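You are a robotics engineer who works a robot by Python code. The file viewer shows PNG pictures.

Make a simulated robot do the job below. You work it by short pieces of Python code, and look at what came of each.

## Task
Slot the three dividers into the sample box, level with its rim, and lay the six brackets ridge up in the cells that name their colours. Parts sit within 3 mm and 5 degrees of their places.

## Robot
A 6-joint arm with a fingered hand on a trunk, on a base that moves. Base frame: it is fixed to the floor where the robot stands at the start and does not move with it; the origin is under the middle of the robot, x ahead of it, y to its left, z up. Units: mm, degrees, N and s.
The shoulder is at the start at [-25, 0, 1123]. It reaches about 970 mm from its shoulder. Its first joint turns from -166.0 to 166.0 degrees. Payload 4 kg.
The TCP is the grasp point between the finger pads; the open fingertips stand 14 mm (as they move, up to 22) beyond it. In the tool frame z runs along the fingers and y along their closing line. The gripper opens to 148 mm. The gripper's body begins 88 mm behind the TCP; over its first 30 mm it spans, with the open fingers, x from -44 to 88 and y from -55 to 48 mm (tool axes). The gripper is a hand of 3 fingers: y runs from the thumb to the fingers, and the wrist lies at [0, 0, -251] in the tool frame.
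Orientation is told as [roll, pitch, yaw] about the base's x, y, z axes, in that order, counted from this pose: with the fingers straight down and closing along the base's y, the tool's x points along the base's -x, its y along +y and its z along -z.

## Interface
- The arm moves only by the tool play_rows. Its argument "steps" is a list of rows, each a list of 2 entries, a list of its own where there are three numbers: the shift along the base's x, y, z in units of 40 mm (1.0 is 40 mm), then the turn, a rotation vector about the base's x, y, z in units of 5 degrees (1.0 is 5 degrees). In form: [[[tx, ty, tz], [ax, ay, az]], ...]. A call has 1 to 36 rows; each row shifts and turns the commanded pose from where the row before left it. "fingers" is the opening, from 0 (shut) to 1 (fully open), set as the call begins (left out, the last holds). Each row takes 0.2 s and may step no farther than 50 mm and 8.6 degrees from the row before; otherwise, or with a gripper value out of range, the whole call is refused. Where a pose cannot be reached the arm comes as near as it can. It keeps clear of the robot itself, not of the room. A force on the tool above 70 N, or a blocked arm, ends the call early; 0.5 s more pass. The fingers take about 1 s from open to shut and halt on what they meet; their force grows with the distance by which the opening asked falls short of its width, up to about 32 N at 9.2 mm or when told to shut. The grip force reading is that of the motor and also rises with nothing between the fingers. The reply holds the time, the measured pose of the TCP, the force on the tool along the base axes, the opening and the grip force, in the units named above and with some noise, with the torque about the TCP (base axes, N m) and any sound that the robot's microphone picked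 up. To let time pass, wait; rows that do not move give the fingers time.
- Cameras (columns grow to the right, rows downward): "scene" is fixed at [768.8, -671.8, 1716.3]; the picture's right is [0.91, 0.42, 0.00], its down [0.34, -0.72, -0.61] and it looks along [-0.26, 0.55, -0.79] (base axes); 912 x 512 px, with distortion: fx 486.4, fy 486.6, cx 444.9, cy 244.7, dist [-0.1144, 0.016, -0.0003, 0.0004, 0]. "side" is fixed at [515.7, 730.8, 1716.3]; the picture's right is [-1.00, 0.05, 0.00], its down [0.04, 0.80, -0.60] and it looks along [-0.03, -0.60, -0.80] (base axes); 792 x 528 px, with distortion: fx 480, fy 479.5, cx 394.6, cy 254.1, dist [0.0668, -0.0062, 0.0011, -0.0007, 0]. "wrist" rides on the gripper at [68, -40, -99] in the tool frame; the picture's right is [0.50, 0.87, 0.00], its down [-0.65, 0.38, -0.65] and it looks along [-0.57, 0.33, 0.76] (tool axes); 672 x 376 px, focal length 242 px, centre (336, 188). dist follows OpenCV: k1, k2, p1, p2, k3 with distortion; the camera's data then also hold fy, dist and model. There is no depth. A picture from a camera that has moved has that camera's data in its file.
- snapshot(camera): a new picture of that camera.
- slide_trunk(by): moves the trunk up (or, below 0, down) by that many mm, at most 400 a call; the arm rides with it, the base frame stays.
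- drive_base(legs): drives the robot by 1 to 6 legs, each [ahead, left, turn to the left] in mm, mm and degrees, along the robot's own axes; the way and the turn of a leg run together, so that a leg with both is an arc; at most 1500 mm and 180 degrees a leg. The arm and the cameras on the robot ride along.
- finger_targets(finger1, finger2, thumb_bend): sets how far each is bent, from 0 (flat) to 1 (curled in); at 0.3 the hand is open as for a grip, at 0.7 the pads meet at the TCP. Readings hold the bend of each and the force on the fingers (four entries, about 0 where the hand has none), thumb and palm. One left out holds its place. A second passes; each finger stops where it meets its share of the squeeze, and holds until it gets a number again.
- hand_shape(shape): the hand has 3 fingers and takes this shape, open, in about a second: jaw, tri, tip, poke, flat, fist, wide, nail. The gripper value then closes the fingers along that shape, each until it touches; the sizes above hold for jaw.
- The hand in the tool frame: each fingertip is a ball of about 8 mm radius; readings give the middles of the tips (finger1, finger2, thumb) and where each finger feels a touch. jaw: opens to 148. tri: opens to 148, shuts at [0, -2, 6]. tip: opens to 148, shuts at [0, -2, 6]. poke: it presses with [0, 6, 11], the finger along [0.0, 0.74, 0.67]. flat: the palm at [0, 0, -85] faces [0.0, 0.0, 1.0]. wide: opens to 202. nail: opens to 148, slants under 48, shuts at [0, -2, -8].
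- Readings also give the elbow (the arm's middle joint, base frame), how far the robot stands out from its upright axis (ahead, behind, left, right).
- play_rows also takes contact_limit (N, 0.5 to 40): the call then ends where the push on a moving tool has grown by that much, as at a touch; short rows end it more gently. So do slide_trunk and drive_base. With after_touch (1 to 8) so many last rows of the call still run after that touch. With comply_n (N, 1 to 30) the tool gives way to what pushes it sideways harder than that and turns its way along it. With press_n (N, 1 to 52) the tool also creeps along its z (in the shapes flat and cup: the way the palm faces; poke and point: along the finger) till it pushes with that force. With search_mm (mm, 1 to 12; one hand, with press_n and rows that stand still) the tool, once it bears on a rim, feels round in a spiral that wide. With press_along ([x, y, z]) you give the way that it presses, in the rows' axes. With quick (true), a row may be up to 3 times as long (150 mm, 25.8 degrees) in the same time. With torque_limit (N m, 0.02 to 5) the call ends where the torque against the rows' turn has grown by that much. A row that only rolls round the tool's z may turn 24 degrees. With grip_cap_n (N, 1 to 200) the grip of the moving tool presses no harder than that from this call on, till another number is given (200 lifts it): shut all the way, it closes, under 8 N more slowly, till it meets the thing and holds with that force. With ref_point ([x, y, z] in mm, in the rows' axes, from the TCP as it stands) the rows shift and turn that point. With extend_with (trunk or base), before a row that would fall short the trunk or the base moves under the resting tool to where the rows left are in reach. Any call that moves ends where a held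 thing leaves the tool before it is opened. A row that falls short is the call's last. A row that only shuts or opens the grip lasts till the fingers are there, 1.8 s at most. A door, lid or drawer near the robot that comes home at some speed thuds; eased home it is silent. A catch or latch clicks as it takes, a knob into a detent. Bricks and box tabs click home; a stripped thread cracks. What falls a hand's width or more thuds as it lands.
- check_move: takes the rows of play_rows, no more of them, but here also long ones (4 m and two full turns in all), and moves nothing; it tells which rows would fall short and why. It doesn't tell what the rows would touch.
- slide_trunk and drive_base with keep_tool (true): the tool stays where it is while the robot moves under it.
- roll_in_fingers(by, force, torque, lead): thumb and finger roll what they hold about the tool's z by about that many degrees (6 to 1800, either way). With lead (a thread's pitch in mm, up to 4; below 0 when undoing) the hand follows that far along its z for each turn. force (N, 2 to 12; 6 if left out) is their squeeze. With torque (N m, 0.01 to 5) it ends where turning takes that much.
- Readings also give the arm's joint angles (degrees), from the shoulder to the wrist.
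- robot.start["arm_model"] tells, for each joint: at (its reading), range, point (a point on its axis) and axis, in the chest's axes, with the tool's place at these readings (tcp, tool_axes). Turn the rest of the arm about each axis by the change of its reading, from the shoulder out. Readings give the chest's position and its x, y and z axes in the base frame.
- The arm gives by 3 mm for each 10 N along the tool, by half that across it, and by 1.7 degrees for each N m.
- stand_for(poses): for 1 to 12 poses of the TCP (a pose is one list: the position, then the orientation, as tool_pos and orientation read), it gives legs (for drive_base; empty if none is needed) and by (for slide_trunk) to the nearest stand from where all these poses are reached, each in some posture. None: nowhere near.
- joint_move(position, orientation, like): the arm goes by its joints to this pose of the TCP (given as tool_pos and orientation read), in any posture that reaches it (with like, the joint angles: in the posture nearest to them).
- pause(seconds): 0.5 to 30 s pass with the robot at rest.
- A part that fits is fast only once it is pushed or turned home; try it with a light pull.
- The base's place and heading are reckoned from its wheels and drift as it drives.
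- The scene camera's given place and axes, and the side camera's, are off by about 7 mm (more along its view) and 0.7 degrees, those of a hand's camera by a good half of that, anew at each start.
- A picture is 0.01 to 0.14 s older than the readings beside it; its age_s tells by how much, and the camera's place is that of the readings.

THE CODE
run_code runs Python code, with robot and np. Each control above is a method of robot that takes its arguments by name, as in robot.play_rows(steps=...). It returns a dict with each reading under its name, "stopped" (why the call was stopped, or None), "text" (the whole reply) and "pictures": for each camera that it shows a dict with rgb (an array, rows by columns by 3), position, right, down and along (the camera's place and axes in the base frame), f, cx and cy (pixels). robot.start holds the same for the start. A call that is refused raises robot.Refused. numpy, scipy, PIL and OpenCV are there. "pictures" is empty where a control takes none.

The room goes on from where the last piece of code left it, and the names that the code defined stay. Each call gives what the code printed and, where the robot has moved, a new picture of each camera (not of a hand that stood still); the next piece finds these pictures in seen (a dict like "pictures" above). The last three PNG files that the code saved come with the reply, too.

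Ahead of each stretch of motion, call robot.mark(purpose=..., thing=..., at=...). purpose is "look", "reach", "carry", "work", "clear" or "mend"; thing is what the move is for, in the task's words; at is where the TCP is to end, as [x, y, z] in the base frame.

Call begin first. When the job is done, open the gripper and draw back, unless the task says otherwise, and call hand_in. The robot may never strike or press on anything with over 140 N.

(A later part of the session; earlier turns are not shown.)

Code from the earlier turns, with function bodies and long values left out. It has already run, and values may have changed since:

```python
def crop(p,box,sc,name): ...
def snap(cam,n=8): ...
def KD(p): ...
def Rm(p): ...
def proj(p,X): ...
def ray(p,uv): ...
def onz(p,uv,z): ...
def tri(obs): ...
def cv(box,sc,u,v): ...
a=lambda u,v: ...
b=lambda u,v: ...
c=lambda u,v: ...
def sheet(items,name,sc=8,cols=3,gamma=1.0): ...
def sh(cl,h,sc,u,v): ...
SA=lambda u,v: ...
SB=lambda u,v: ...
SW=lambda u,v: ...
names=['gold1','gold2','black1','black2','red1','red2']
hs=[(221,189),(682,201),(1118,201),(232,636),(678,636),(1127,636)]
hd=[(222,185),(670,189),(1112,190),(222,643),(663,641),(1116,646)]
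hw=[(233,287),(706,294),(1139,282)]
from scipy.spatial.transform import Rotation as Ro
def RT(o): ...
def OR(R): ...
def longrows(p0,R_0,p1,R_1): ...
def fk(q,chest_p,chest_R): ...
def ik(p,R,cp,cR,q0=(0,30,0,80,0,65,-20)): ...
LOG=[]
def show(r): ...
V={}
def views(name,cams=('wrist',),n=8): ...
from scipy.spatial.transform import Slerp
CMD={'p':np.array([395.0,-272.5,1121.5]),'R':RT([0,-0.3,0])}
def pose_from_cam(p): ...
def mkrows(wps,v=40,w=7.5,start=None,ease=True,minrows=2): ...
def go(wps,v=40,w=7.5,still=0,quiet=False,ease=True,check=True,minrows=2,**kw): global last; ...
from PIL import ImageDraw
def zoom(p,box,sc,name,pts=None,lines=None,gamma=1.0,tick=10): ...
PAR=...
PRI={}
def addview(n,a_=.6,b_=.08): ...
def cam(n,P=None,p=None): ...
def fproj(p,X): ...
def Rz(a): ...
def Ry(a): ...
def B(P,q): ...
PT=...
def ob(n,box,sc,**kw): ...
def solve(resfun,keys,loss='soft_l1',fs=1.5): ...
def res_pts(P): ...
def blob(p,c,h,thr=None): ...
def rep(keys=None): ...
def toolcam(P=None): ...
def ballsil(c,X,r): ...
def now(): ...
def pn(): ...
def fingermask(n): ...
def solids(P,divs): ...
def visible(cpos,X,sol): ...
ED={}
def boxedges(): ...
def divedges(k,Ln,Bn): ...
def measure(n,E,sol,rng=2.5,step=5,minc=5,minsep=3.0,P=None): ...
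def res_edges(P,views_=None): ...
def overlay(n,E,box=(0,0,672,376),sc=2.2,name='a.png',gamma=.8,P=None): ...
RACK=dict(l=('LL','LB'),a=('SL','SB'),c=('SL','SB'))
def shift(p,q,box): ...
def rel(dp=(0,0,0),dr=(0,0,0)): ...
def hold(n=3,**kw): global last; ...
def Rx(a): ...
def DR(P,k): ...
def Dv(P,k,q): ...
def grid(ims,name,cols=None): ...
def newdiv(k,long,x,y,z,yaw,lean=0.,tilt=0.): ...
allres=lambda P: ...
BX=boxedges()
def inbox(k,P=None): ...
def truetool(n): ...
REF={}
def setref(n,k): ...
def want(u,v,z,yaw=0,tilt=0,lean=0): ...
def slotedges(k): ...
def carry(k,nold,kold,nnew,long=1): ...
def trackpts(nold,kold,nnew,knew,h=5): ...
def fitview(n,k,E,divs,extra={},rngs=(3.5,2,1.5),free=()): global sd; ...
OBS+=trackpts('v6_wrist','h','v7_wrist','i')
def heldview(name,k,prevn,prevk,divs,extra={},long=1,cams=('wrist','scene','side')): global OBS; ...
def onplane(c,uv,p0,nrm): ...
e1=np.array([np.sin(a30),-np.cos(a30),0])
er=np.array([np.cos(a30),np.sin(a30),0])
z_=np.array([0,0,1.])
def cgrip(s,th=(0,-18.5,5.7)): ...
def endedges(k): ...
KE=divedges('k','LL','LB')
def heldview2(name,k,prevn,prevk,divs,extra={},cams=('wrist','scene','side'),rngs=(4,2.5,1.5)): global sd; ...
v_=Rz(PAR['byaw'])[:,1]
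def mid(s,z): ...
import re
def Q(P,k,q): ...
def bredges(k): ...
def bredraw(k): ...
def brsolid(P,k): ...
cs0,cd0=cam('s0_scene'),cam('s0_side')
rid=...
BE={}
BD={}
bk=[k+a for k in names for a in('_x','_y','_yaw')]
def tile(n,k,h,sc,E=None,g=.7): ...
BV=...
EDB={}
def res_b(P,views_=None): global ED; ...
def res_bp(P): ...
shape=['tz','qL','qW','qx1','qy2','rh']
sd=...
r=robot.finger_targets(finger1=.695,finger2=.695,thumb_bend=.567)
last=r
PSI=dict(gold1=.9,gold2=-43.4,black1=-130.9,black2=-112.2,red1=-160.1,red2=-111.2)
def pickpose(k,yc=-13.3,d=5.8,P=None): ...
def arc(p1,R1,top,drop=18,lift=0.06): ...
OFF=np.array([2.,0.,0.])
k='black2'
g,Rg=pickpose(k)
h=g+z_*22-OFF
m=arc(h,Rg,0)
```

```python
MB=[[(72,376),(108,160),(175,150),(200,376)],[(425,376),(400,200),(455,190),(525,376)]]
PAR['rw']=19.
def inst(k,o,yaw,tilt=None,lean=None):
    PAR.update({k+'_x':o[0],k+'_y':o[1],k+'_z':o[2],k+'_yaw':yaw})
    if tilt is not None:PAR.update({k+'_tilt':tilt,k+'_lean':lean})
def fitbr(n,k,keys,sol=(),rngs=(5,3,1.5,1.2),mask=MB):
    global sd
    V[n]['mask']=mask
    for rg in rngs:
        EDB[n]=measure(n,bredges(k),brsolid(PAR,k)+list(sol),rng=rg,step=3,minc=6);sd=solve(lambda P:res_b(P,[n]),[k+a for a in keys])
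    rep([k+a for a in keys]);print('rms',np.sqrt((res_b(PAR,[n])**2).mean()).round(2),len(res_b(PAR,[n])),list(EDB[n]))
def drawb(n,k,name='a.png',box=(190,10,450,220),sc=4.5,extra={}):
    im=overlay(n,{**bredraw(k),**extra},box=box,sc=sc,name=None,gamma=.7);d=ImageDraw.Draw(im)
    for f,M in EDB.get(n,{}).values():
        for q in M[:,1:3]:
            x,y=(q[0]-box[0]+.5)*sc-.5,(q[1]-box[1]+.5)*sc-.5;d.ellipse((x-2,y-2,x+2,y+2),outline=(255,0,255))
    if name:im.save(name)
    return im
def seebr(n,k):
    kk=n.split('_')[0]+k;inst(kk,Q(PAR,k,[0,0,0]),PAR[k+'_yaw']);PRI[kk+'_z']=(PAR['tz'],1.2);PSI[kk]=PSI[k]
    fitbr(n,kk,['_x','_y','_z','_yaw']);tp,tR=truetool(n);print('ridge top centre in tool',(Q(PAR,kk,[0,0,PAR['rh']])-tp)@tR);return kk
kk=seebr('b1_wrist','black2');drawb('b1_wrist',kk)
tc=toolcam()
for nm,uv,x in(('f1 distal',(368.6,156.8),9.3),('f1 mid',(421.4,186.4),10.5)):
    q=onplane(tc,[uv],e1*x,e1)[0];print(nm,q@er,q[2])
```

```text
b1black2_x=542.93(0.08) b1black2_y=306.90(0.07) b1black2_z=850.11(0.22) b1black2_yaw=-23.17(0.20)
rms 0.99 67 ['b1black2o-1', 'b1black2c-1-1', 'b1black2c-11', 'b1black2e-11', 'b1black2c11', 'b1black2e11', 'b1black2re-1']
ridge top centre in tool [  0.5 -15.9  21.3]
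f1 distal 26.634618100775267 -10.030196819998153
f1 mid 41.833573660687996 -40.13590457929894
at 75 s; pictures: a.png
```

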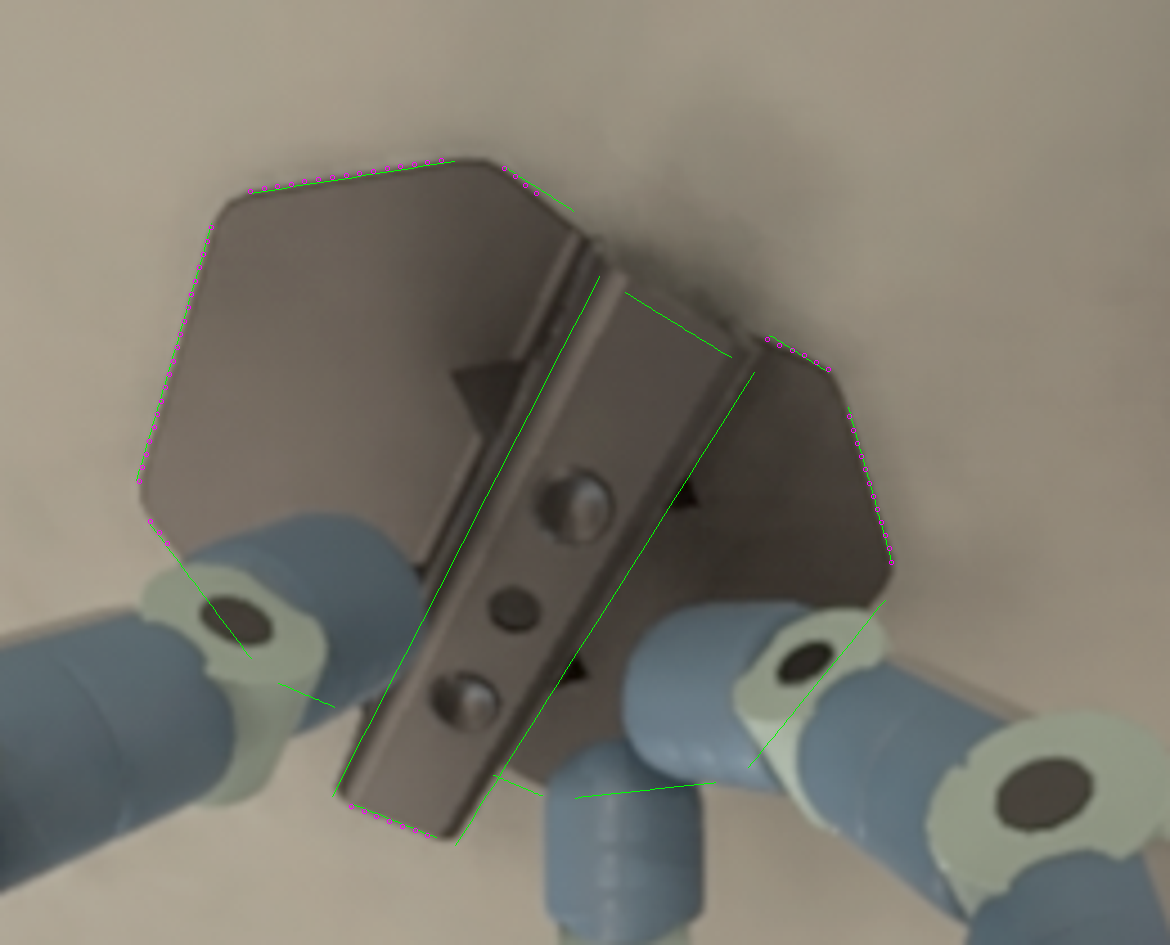

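```python
PAR['qy1']=39.5;PAR['qL']=83.
def bredges(k):
    E={}
    for sx in(-1,1):
        E[f'{k}o{sx}']=lambda P,sx=sx:Q(P,k,[[sx*P['qW']/2,y*(P['qy2']-3),P['pt']/2] for y in(-1,1)])
        for sy in(-1,1):
            def ch(P,sx=sx,sy=sy):
                a_=np.array([sx*P['qW']/2,sy*P['qy2'],P['pt']/2]);b_=np.array([sx*P['qx1'],sy*P['qy1'],P['pt']/2]);return Q(P,k,[a_+(b_-a_)*.12,a_+(b_-a_)*.88])
            def en(P,sx=sx,sy=sy):
                a_=np.array([sx*P['rw']/2,sy*P['qL']/2,P['pt']/2]);b_=np.array([sx*P['qx1'],sy*P['qy1'],P['pt']/2]);return Q(P,k,[a_+(b_-a_)*.3,a_+(b_-a_)*.85])
            E[f'{k}c{sx}{sy}']=ch;E[f'{k}e{sx}{sy}']=en
    for sy in(-1,1):E[f'{k}re{sy}']=lambda P,sy=sy:Q(P,k,[[x*(P['rw']/2-3),sy*P['qL']/2,P['rh']] for x in(-1,1)])
    return E
inst('b1red1',Q(PAR,'red1',[0,0,0])+[-2.5,.6,0],PAR['red1_yaw']);PRI['b1red1_z']=(PAR['tz'],1.)
PT['b1black2h']=lambda P:Q(P,'b1black2',[0,0,P['rh']]);PT['b1red1h']=lambda P:Q(P,'b1red1',[0,0,P['rh']])
HO=[('b1_wrist','b1black2h',cv((190,10),4.5,514,610)),('b1_wrist','b1red1h',cv((0,0),2.2,1267,162))]
def res_o(P,os_): return np.concatenate([(fproj(cam(n,P),PT[k](P))[0]-uv)/.4 for n,k,uv in os_])
shape=['qL','qW','qx1','qy1','qy2','rh'];k2=[a+b for a in('b1black2','b1red1') for b in('_x','_y','_z','_yaw')]
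solve(lambda P:res_o(P,HO[1:]),['b1red1_x','b1red1_y'])
for rg in(3,2,1.2):
    for n,ks_ in {**BV,'b1_wrist':['b1black2','b1red1']}.items():
        E={};[E.update(bredges(k)) for k in ks_];sol=sum([brsolid(PAR,k) for k in ks_],[])+solids(PAR,{})
        EDB[n]=measure(n,E,sol,rng=rg,step=2.5,minc=6)
    sd=solve(lambda P:np.r_[res_b(P),res_bp(P),res_o(P,HO)],bk+shape+k2+['tz'])
rep(bk+shape+k2+['tz']);print(np.sqrt((res_b(PAR)**2).mean()))
drawb('b1_wrist','b1black2',box=(190,0,672,220),sc=3.3,extra=bredraw('b1red1'))
tp,tR=truetool('b1_wrist');print('in tool',(Q(PAR,kk,[0,0,PAR['rh']])-tp)@tR)
def goto_true(n,p,R):
    tp,tR=truetool(n);dy=(OR(R)[2]-OR(tR)[2]+180)%360-180;return (CMD['p']+(p-tp),Rz(dy)@CMD['R'])
g,Rg=pickpose(kk);t=goto_true('b1_wrist',g,Rg);print(t[0]-CMD['p'])
go([(t[0]+z_*14,t[1]),t],v=7,w=2,ease=False,contact_limit=5);pn()
if not last['stopped']:
    r=robot.finger_targets(thumb_bend=.7);last=r;show(r);print(r['bend'])
    views('b2',('wrist',),6);zoom(V['b2_wrist'],(190,10,450,250),4,'b.png',gamma=.7)
```

```text
gold1_x=447.14(0.08) gold1_y=-268.12(0.09) gold1_yaw=91.00(0.28) gold2_x=674.34(0.08) gold2_y=-243.90(0.08) gold2_yaw=47.92(0.23) black1_x=608.00(0.10) black1_y=-432.24(0.12) black1_yaw=-41.03(0.35) black2_x=545.58(0.12) black2_y=306.27(0.13) black2_yaw=-22.19(0.43) red1_x=671.22(0.14) red1_y=360.08(0.17) red1_yaw=-70.10(0.50) red2_x=574.33(0.15) red2_y=489.77(0.12) red2_yaw=-21.14(0.44) qL=81.71(0.12) qW=97.03(0.11) qx1=25.51(0.19) qy1=38.61(0.11) qy2=20.73(0.10) rh=19.78(0.09) b1black2_x=542.96(0.08) b1black2_y=307.34(0.08) b1black2_z=849.70(0.22) b1black2_yaw=-22.66(0.22) b1red1_x=666.54(0.17) b1red1_y=361.22(0.12) b1red1_z=850.15(0.22) b1red1_yaw=-69.99(0.30) tz=849.74(0.06)
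0.985948627828188
in tool [  0.9 -16.1  21.7]
[ -2.2   1.9 -22.1]
{'time_s': 76.7, 'stopped': None, 'tool_pos': [555.0, 300.8, 868.1], 'orientation': [0.2, 0.5, -112.3], 'contact_force': [0.2, 0.5, -0.4], 'ft_torque': [0.02, -0.01, -0.02], 'grip_width': 24.7, 'finger_force': 0.0, 'finger forces': [0.0, 0.1, 0.0, 0.1, 0.0, 0.0], 'fingertips': [[8.6, 5.0, 5.8], [-8.5, 4.8, 5.6], [-0.4, -33.6, 5.6]], 'joint angles': [-31.2, 41.0, 0.0, 89.8, -5.8, 42.3, 57.6], 'robot x, y, heading': [96.4, 9.5, 0.0], 'chest position': [41.7, 10.3, 1127.4]}
  extra {"joints allow a turn about the tool's z of": [110.0, -230.0]}
  cmd [553.8 303.1 869. ] [   0.     0.  -112.6]
now [554.6 302.5 868.5] [0.12, 0.35, -112.31] cmd [553.8 303.1 869. ] [0.0, 0.0, -112.62]
{'time_s': 78.0, 'stopped': None, 'tool_pos': [554.2, 302.0, 871.6], 'orientation': [-0.5, 0.6, -112.7], 'contact_force': [-2.1, 0.7, 8.7], 'ft_torque': [0.13, 0.33, 0.01], 'grip_width': 17.9, 'finger_force': 13.0, 'finger forces': [3.9, 4.6, 0.0, 0.1, 17.9, 0.1], 'fingertips': [[8.6, 5.0, 4.9], [-8.7, 5.7, 7.5], [-0.1, -24.7, 11.4]], 'joint angles': [-31.0, 40.8, 0.0, 89.5, -4.7, 43.1, 57.0], 'robot x, y, heading': [96.4, 9.5, 0.0], 'chest position': [40.1, 10.1, 1126.6]}
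  extra {'mean force': [-1.4, 0.58, 6.09], 'touch': [[7.3, 0.9, 4.8], [-9.4, 0.1, 6.6], [-1.3, -24.0, 15.9]]}
[0.69, 0.68, 0.67]
at 78 s; pictures: scene, wrist, side, a.png, b.png
```

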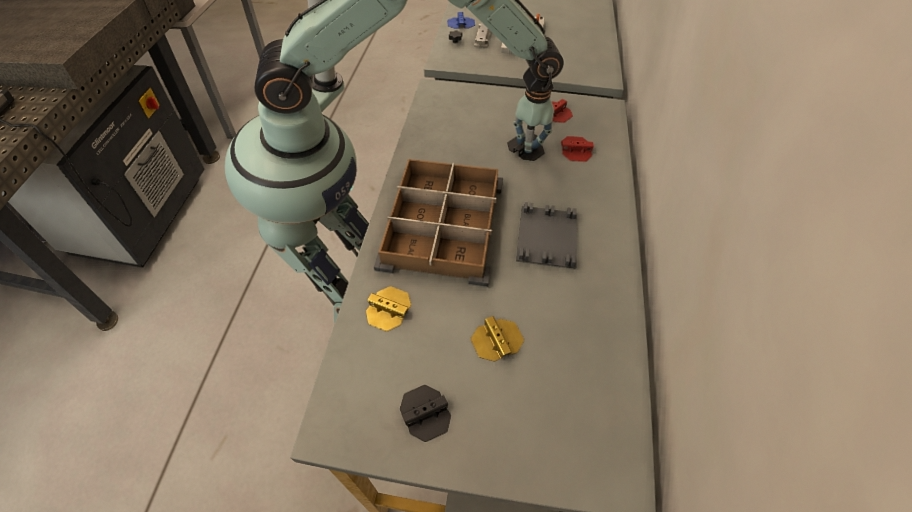

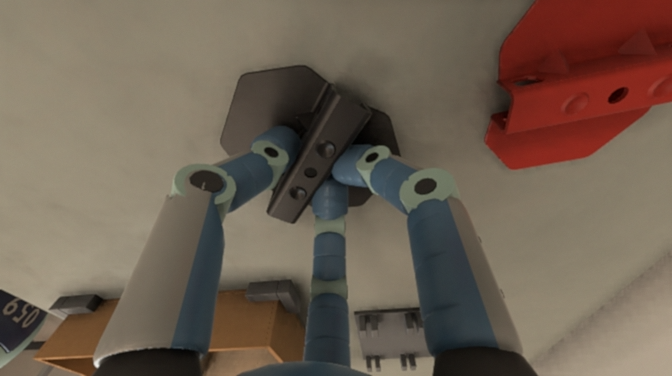

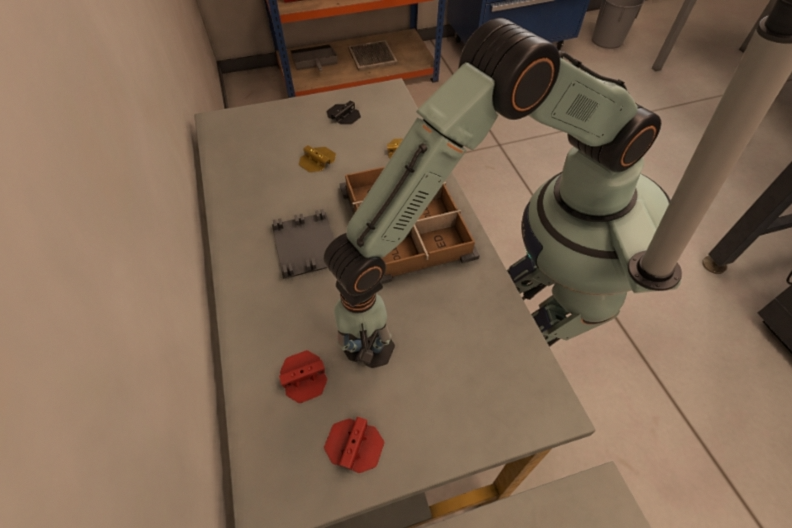

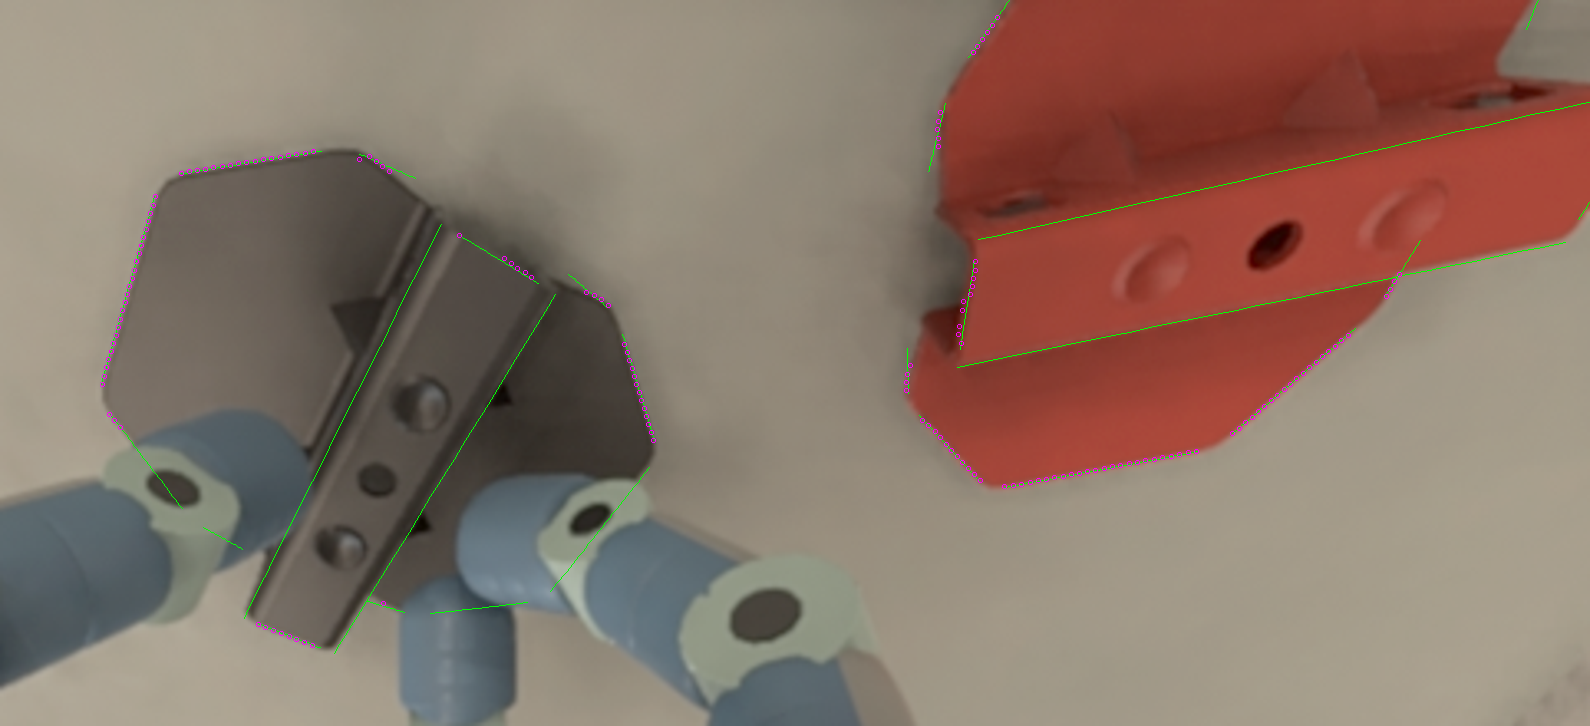

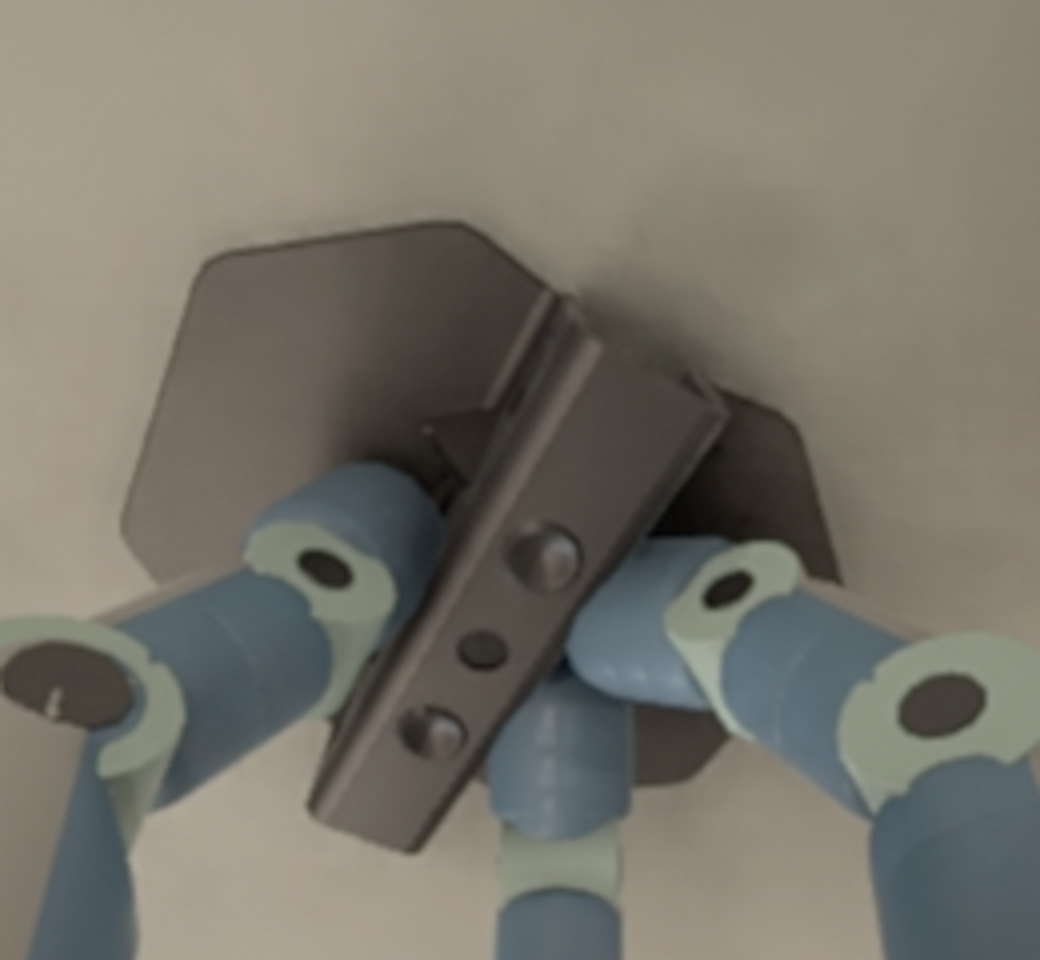

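```python
r=robot.finger_targets(thumb_bend=.645);last=r;show(r);print(r['bend']);pn()
views('b3',('wrist',),6);zoom(V['b3_wrist'],(190,10,450,250),4,'b.png',gamma=.7)
```

```text
{'time_s': 79.3, 'stopped': None, 'tool_pos': [554.4, 302.0, 871.6], 'orientation': [-0.4, 0.6, -112.7], 'contact_force': [-2.4, 0.5, 9.7], 'ft_torque': [0.13, 0.33, 0.0], 'grip_width': 22.9, 'finger_force': 4.4, 'finger forces': [0.0, 0.2, 0.0, 0.0, 9.2, 0.0], 'fingertips': [[8.4, 4.8, 5.5], [-7.5, 5.1, 6.0], [0.2, -31.8, 11.6]], 'joint angles': [-31.0, 40.7, 0.0, 89.5, -4.8, 43.1, 57.0], 'robot x, y, heading': [96.3, 9.5, 0.0], 'chest position': [40.1, 10.2, 1126.6]}
  extra {'mean force': [-0.15, -0.29, 7.45], 'touch': [None, None, [-2.4, -35.8, 20.4]]}
[0.69, 0.69, 0.64]
now [554.9 302.9 873.4] [-0.41, 0.55, -112.82] cmd [553.8 303.1 869. ] [0.0, 0.0, -112.62]
at 79 s; pictures: scene, wrist, side, b.png
```

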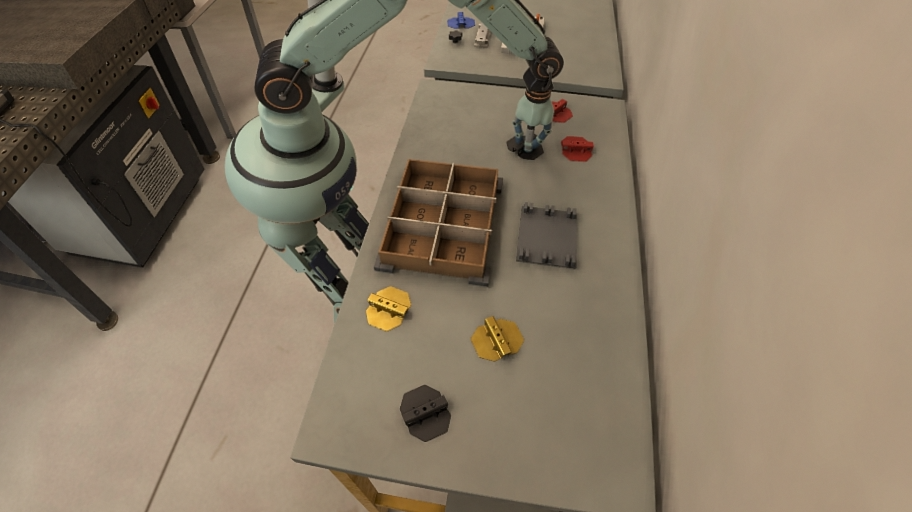

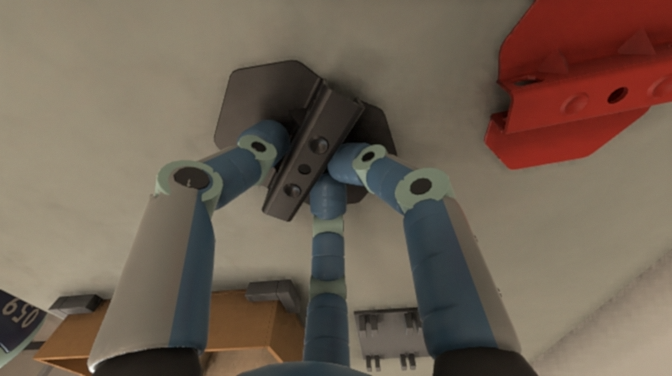

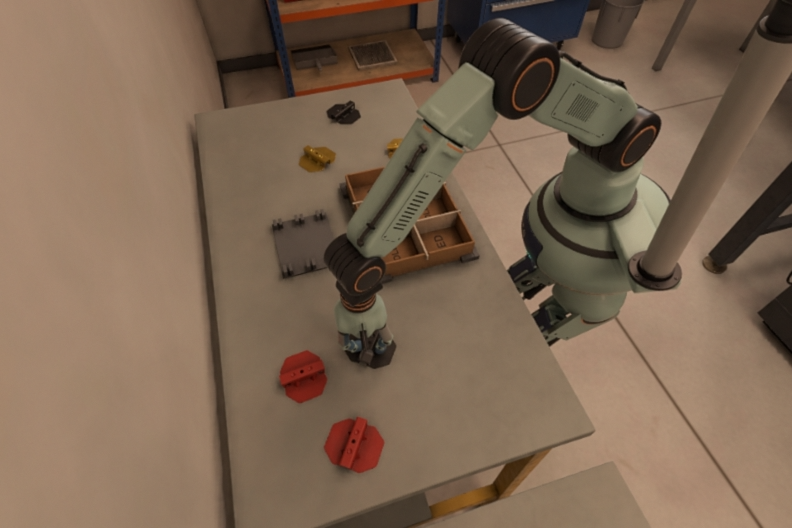

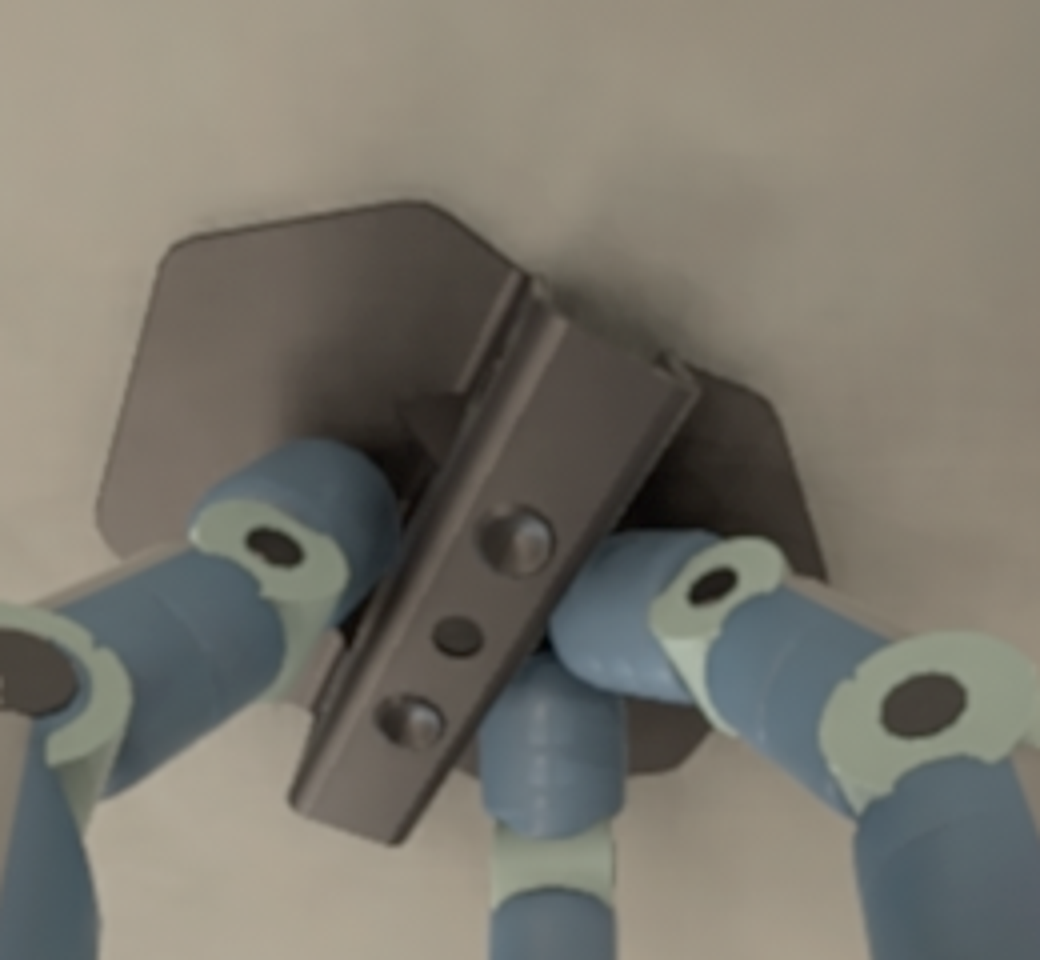

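```python
robot.mark(purpose='mend',thing='black bracket',at=CMD['p'].round().tolist())
r=robot.finger_targets(thumb_bend=.567);last=r;show(r);print(r['bend']);pn()
views('b4',('wrist',),4)
if abs(r['contact_force'][2])<3:
    hold(2,fingers=0,grip_cap_n=18);print(last['bend']);pn()
    views('b5',('wrist',),6)
grid([zoom(V[n],(190,10,450,250),3,None,gamma=.7) for n in('b4_wrist','b5_wrist') if n in V],'b.png')
```

```text
{'time_s': 80.6, 'stopped': None, 'tool_pos': [555.5, 302.7, 869.0], 'orientation': [-0.1, 0.5, -112.9], 'contact_force': [-0.1, -0.2, 2.2], 'ft_torque': [0.06, 0.08, 0.01], 'grip_width': 33.0, 'finger_force': 1.0, 'finger forces': [0.0, 0.3, 0.0, 0.0, 1.8, 0.0], 'fingertips': [[8.4, 4.8, 5.5], [-7.5, 5.1, 6.0], [0.1, -42.3, 8.9]], 'joint angles': [-31.0, 40.9, 0.0, 89.7, -5.3, 42.5, 57.6], 'robot x, y, heading': [96.4, 9.5, 0.0], 'chest position': [40.6, 10.4, 1126.6]}
  extra {'mean force': [0.16, -0.19, 3.87], 'touch': [None, None, [-3.3, -45.8, 16.9]]}
[0.69, 0.69, 0.55]
now [554.3 302.3 869.6] [-0.04, 0.57, -112.81] cmd [553.8 303.1 869. ] [0.0, 0.0, -112.62]
{'time_s': 81.5, 'stopped': None, 'tool_pos': [555.3, 301.9, 868.0], 'orientation': [0.1, 0.6, -112.9], 'contact_force': [0.9, -0.5, -0.1], 'ft_torque': [-0.03, 0.04, 0.0], 'grip_width': 19.0, 'finger_force': 17.7, 'finger forces': [0.0, 0.0, 0.0, 0.0, 16.1, 0.0], 'fingertips': [[4.6, 3.7, 5.3], [-4.8, 4.3, 4.4], [-0.1, -26.8, 6.5]], 'joint angles': [-31.1, 41.0, 0.0, 89.8, -5.6, 42.3, 57.8], 'robot x, y, heading': [96.4, 9.5, 0.0], 'chest position': [39.7, 9.4, 1127.2]}
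  extra {'mean force': [-0.01, 0.1, 0.45], 'touch': [None, None, [0.3, -21.9, 6.1]], "joints allow a turn about the tool's z of": [110.0, -230.0]}
[0.71, 0.71, 0.6]
now [555.5 303.  868.5] [-0.04, 0.41, -112.77] cmd [553.8 303.1 869. ] [0.0, 0.0, -112.62]
at 81 s; pictures: scene, wrist, side, b.png
```

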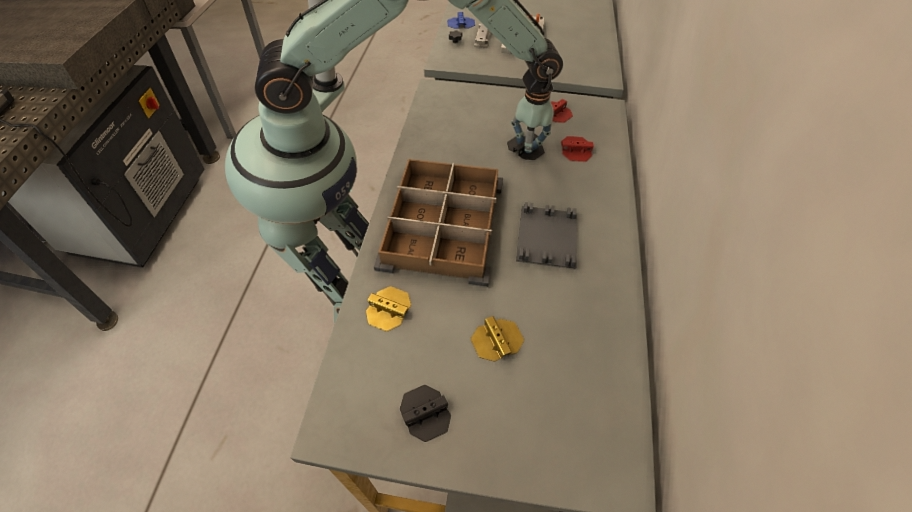

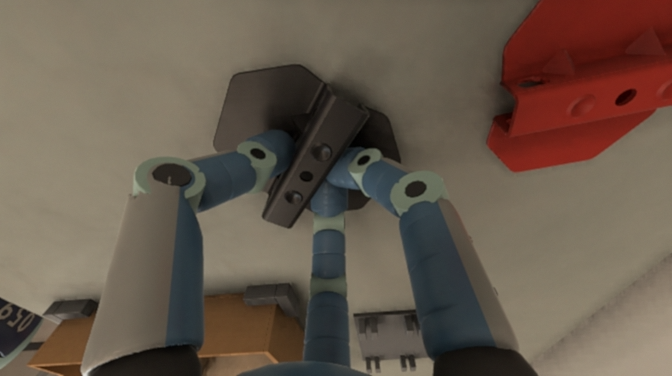

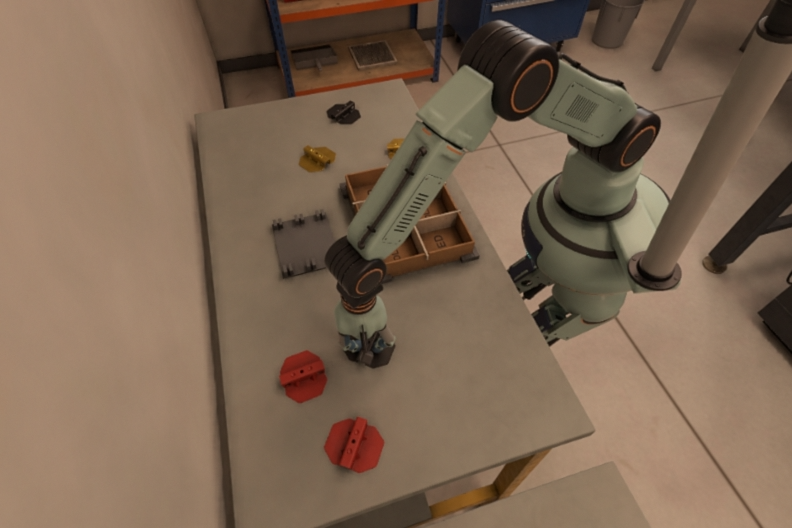

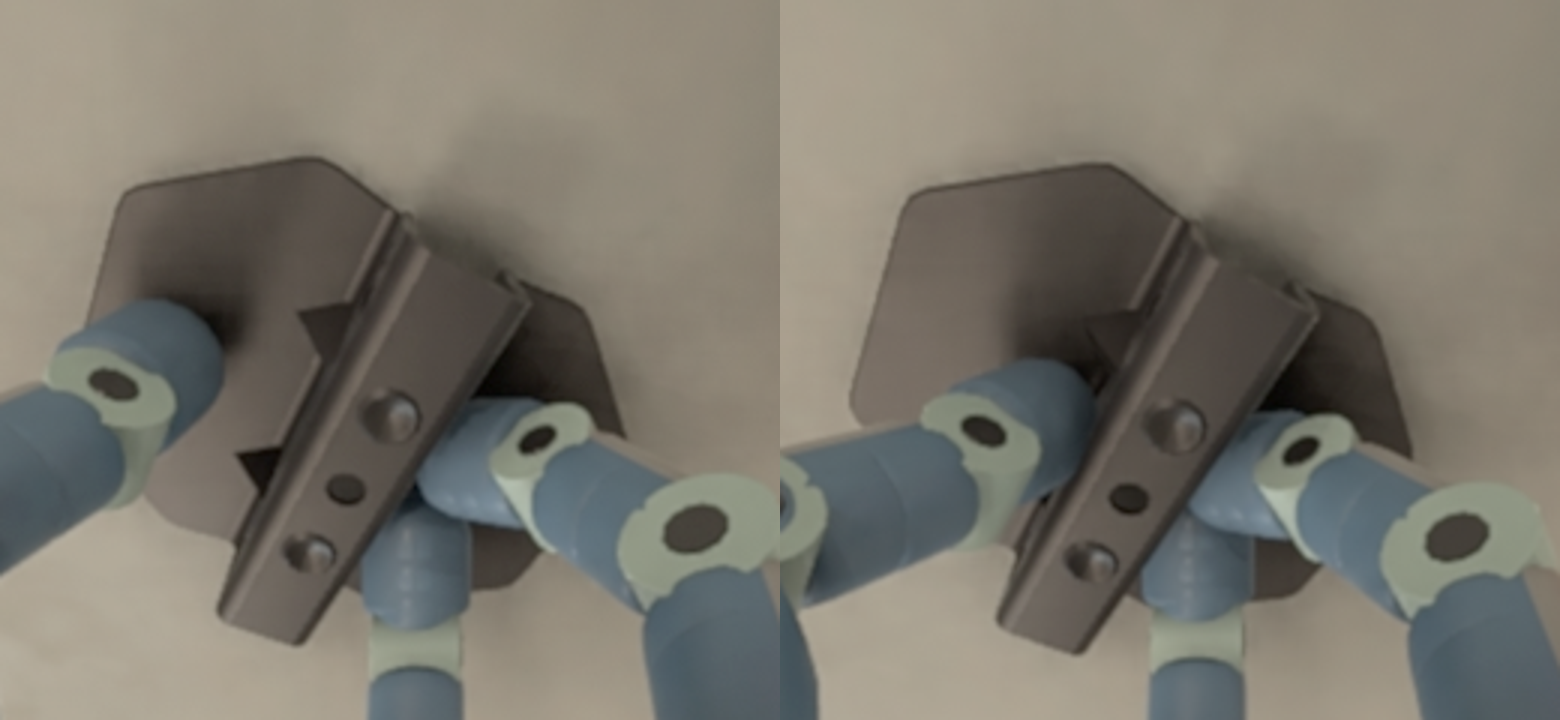

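```python
MG=[[(80,376),(130,160),(200,155),(205,376)],[(425,376),(396,200),(452,190),(525,376)]]
CELL={'nl':(-54.05,94.2),'nm':(-54.05,.3),'nr':(-54.05,-93.9),'fl':(54.05,94.2),'fm':(54.05,.3),'fr':(54.05,-93.9)}
FLOOR=PAR['bz']-48.3
def QR(P,k): return Rz(P[k+'_yaw'])@Rx(P.get(k+'_tilt',0))@Ry(P.get(k+'_lean',0))
def inhand(n,tag,guess=(0.5,-12,19.3),src=None):
    # fit the held bracket in wrist picture n; returns its name
    k=n.split('_')[0]+tag;tp,tR=truetool(n)
    if src: 
        p0,R0_=truetool(src[0]);Rd=tR@R0_.T;o=tp+Rd@(Q(PAR,src[1],[0,0,0])-p0);R=Rd@QR(PAR,src[1])
    else: o=tp+tR@np.array(guess);R=np.array([tR[:,1],tR[:,0],-tR[:,2]]).T
    yaw,tilt,lean=Ro.from_matrix(R).as_euler('ZXY',degrees=True);inst(k,o,yaw,tilt,lean)
    PRI[k+'_tilt']=(tilt,1.5);PRI[k+'_lean']=(lean,1.5);PRI[k+'_z']=(o[2],1.5)
    return k
def setrefb(n,k):
    tp,tR=truetool(n);REF.update(tp=tp,o=Q(PAR,k,[0,0,0]),R=QR(PAR,k),cp=CMD['p'].copy(),cR=CMD['R'].copy())
def bstate(n,k,cell=None):
    tp,tR=truetool(n);o=Q(PAR,k,[0,0,0]);print('  in tool',((o-tp)@tR).round(1).tolist(),'turn',Ro.from_matrix(tR.T@QR(PAR,k)@np.array([[0,1,0],[1,0,0],[0,0,-1.]])).as_rotvec(degrees=True).round(1).tolist())
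    if cell:
        c=(o-B(PAR,[0,0,0]))@Rz(PAR['byaw']);print('  from cell centre',(c-[*CELL[cell],-48.3]).round(2).tolist(),'yaw',round(PAR[k+'_yaw']-PAR['byaw'],2),'tilt',round(PAR[k+'_tilt'],2),'lean',round(PAR[k+'_lean'],2))
k=inhand('b5_wrist','K');PAR[k+'_z']=PAR['tz'];PAR[k+'_tilt']=PAR[k+'_lean']=0.;PRI[k+'_z']=(PAR['tz'],1.2)
fitbr('b5_wrist',k,['_x','_y','_z','_yaw'],mask=MG);bstate('b5_wrist',k);drawb('b5_wrist',k,'b.png',box=(190,10,450,250),sc=3.5)
setrefb('b5_wrist',k)
def carry_to(cell,thing,top=948):
    t1=want(*CELL[cell],9);robot.mark(purpose='carry',thing=thing,at=want(*CELL[cell],-48.3)[0].round().tolist())
    m=arc(t1[0],t1[1],0);z0=CMD['p'][2];dist=np.linalg.norm((t1[0]-CMD['p'])[:2])
    go([m(0,z0+14),m(.04,z0+48),m(.2,top-2),m(.5,top),m(.9,top-5),t1],v=30,w=7,still=2);pn()
carry_to('fm','black bracket')
views('b6',('wrist',),6);zoom(V['b6_wrist'],(0,0,672,376),2.2,'a.png',gamma=.8)
```

```text
b5K_x=544.70(0.06) b5K_y=307.54(0.06) b5K_z=851.48(0.14) b5K_yaw=-23.46(0.18)
rms 0.93 78 ['b5Ko-1', 'b5Kc-1-1', 'b5Kc-11', 'b5Ke-11', 'b5Ko1', 'b5Kc1-1', 'b5Ke1-1', 'b5Kc11', 'b5Ke11', 'b5Kre-1', 'b5Kre1']
  in tool [-0.1, -11.7, 17.0] turn [-0.0, -0.4, 0.7]
{'time_s': 84.8, 'stopped': None, 'tool_pos': [517.3, -1.5, 927.2], 'orientation': [-0.1, 0.2, -74.5], 'contact_force': [0.4, -0.4, -1.1], 'ft_torque': [-0.02, 0.01, -0.05], 'grip_width': 19.1, 'finger_force': 17.6, 'finger forces': [0.1, 0.0, 0.0, 0.0, 16.3, 0.1], 'fingertips': [[4.6, 3.7, 5.3], [-4.9, 3.1, 5.8], [-0.1, -26.8, 6.5]], 'joint angles': [1.6, 20.9, 0.0, 114.9, 0.6, 36.6, -17.5], 'robot x, y, heading': [96.4, 9.5, 0.0], 'chest position': [39.7, 9.4, 1127.2]}
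  extra {'mean force': [0.04, -0.35, -1.52], 'touch': [None, None, [-0.6, -21.9, 6.0]], "joints allow a turn about the tool's z of": [190.0, -150.0]}
  cmd [516.3  -1.1 927.3] [  0.    0.  -74.6]
now [517.3  -0.3 927.2] [-0.17, 0.21, -74.4] cmd [516.3  -1.1 927.3] [0.0, 0.0, -74.6]
at 85 s; pictures: scene, wrist, side, b.png, a.png
```

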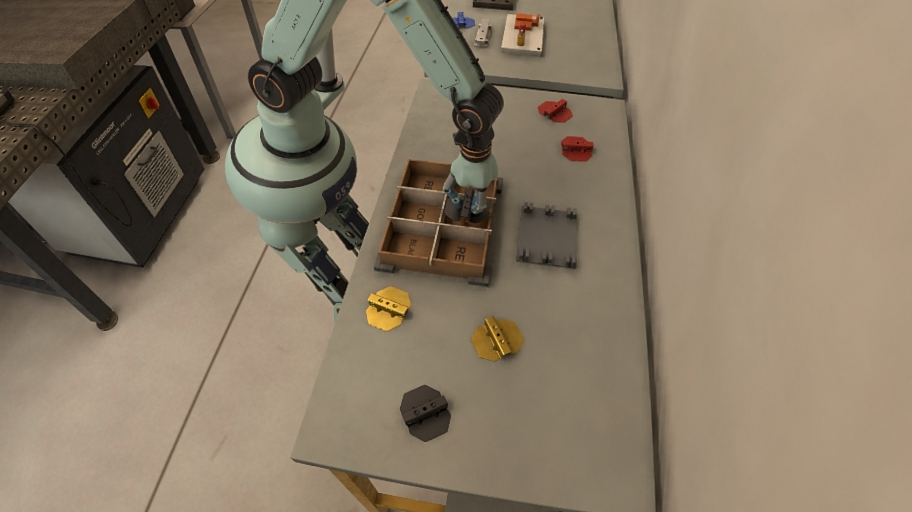

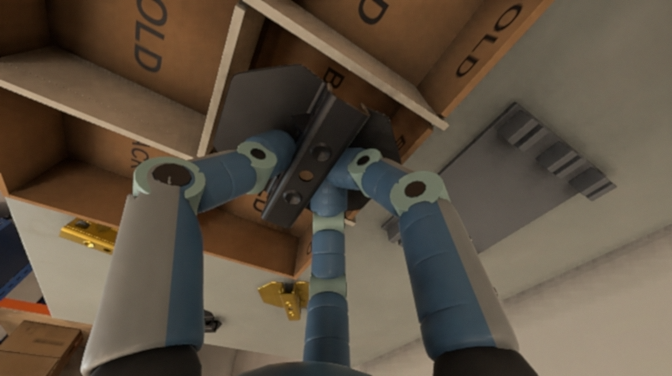

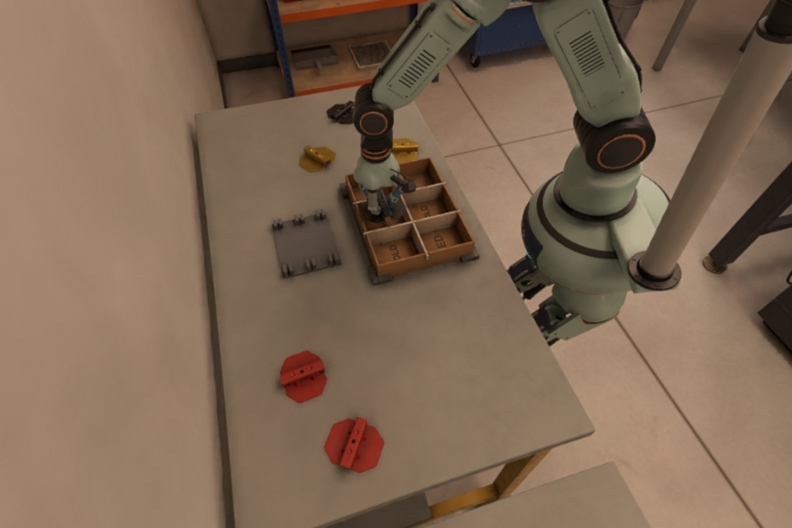

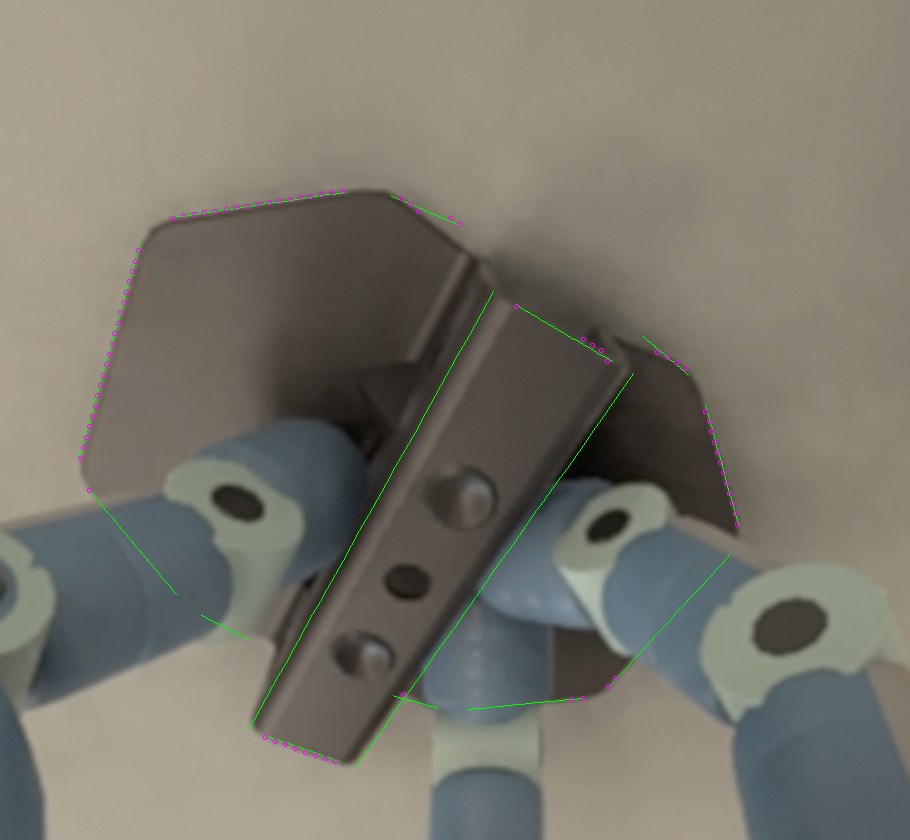

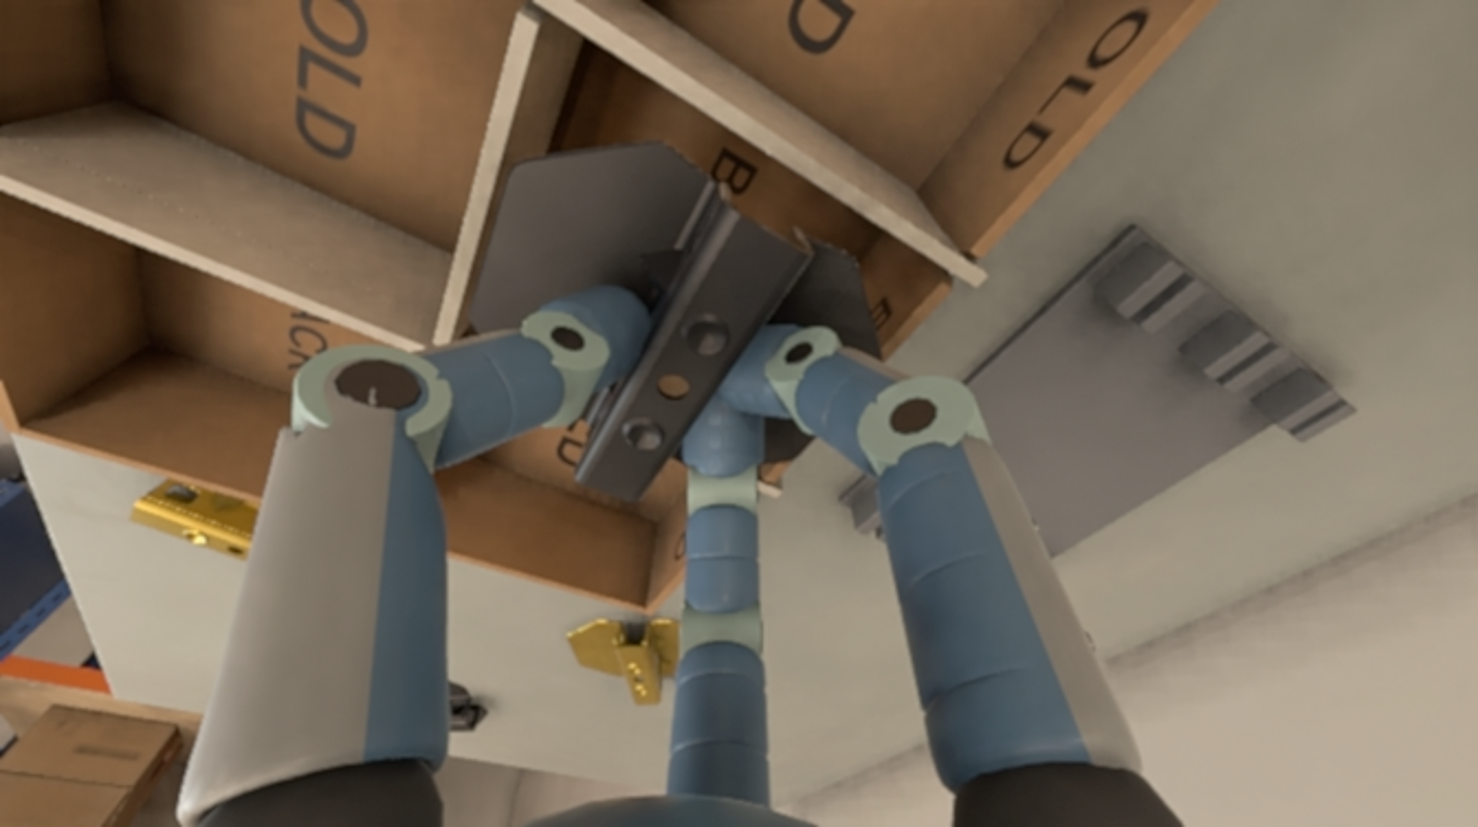

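```python
PAR['ux'],PAR['uy']=B(PAR,[0.,-47.1,0])[:2];PAR['Ax'],PAR['Ay']=B(PAR,[0.,47.2,0])[:2]
PAR.update(uz=PAR['bz']-.3,Az=PAR['bz']-.3,utilt=0.,Atilt=0.,ulean=0.,Alean=0.,uyaw=PAR['byaw']-90,Ayaw=PAR['byaw']-90)
def divtop(k,Ln,segs):
    return {f'{k}t{s}{j}':(lambda P,s=s,a_=a_,b_=b_:Dv(P,k,[[s*P['dt']/2,x*(P[Ln]/2-2),0] for x in(a_,b_)])) for s in(-1,1) for j,(a_,b_) in enumerate(segs)}
DE={**KE,**divtop('u','SL',((-1,-.07),(.07,1))),**divtop('A','SL',((-1,-.07),(.07,1)))}
DV=dict(k=RACK['l'],u=RACK['a'],A=RACK['a']);FULL={**BX,**DE}
def brbox(P,k):
    o=Q(P,k,[0,0,0]);R=QR(P,k);return brsolid(P,k)+[(o,R,np.array([0,0,.75]),np.array([P['qW']/2+1,P['qL']/2+1,.9]))]
def fitbox(n,sol=(),mask=MG,verbose=True):
    global sd
    V[n]['mask']=mask;addview(n,1.2,.12);vk=[f'{n}_{i}' for i in range(6)];best=None;so=solids(PAR,DV)+list(sol)
    for d0 in([0,0,0],[1.5,0,0],[-1.5,0,0],[0,-1.7,0],[0,1.7,0],[0,0,1.5],[0,0,-1.5],[1.5,-1.7,0],[-1.5,-1.7,0]):
        for i in range(6):PAR[vk[i]]=float((d0+[0,0,0])[i])
        for rg in(3.5,2):
            ED[n]=measure(n,FULL,so,rng=rg,step=14);solve(lambda P:res_edges(P,[n]),vk)
        ED[n]=measure(n,FULL,so,rng=1.,step=14);sc=sum(len(M) for f,M in ED[n].values())
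        if best is None or sc>best[0]:best=(sc,[PAR[a] for a in vk])
    PAR.update(zip(vk,best[1]))
    for rg in(2,1.5):
        ED[n]=measure(n,FULL,so,rng=rg);sd=solve(lambda P:res_edges(P,[n]),vk)
    if verbose:rep(vk);print('box rms',np.sqrt((res_edges(PAR,[n])**2).mean()).round(2),len(res_edges(PAR,[n])))
def overcell(n,src,cell,tag='K',name='a.png'):
    k=inhand(n,tag,src=src);fitbox(n,brbox(PAR,k));k=inhand(n,tag,src=src)
    fitbr(n,k,['_x','_y','_z','_yaw','_tilt','_lean'],rngs=(3,2,1.2),mask=MG);bstate(n,k,cell)
    if name:drawb(n,k,name,box=(60,0,600,300),sc=2.8,extra=FULL)
    return k
k6=overcell('b6_wrist',('b5_wrist','b5K'),'fm')
```

```text
b6_wrist_0=1.21(0.14) b6_wrist_1=-2.30(0.10) b6_wrist_2=0.92(0.12) b6_wrist_3=0.29(0.04) b6_wrist_4=-0.06(0.05) b6_wrist_5=-0.00(0.03)
box rms 0.28 323
b6K_x=507.96(0.08) b6K_y=-5.49(0.17) b6K_z=910.52(0.28) b6K_yaw=14.45(0.35) b6K_tilt=0.02(0.31) b6K_lean=0.01(0.36)
rms 0.47 70 ['b6Ko-1', 'b6Kc-1-1', 'b6Kc-11', 'b6Ke-11', 'b6Ko1', 'b6Kc1-1', 'b6Kc11', 'b6Ke11', 'b6Kre-1', 'b6Kre1']
  in tool [-0.6, -11.2, 17.4] turn [-0.0, -0.5, 1.1]
  from cell centre [0.95, -1.48, 58.05] yaw -0.1 tilt 0.02 lean 0.01
at 85 s; pictures: a.png
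```

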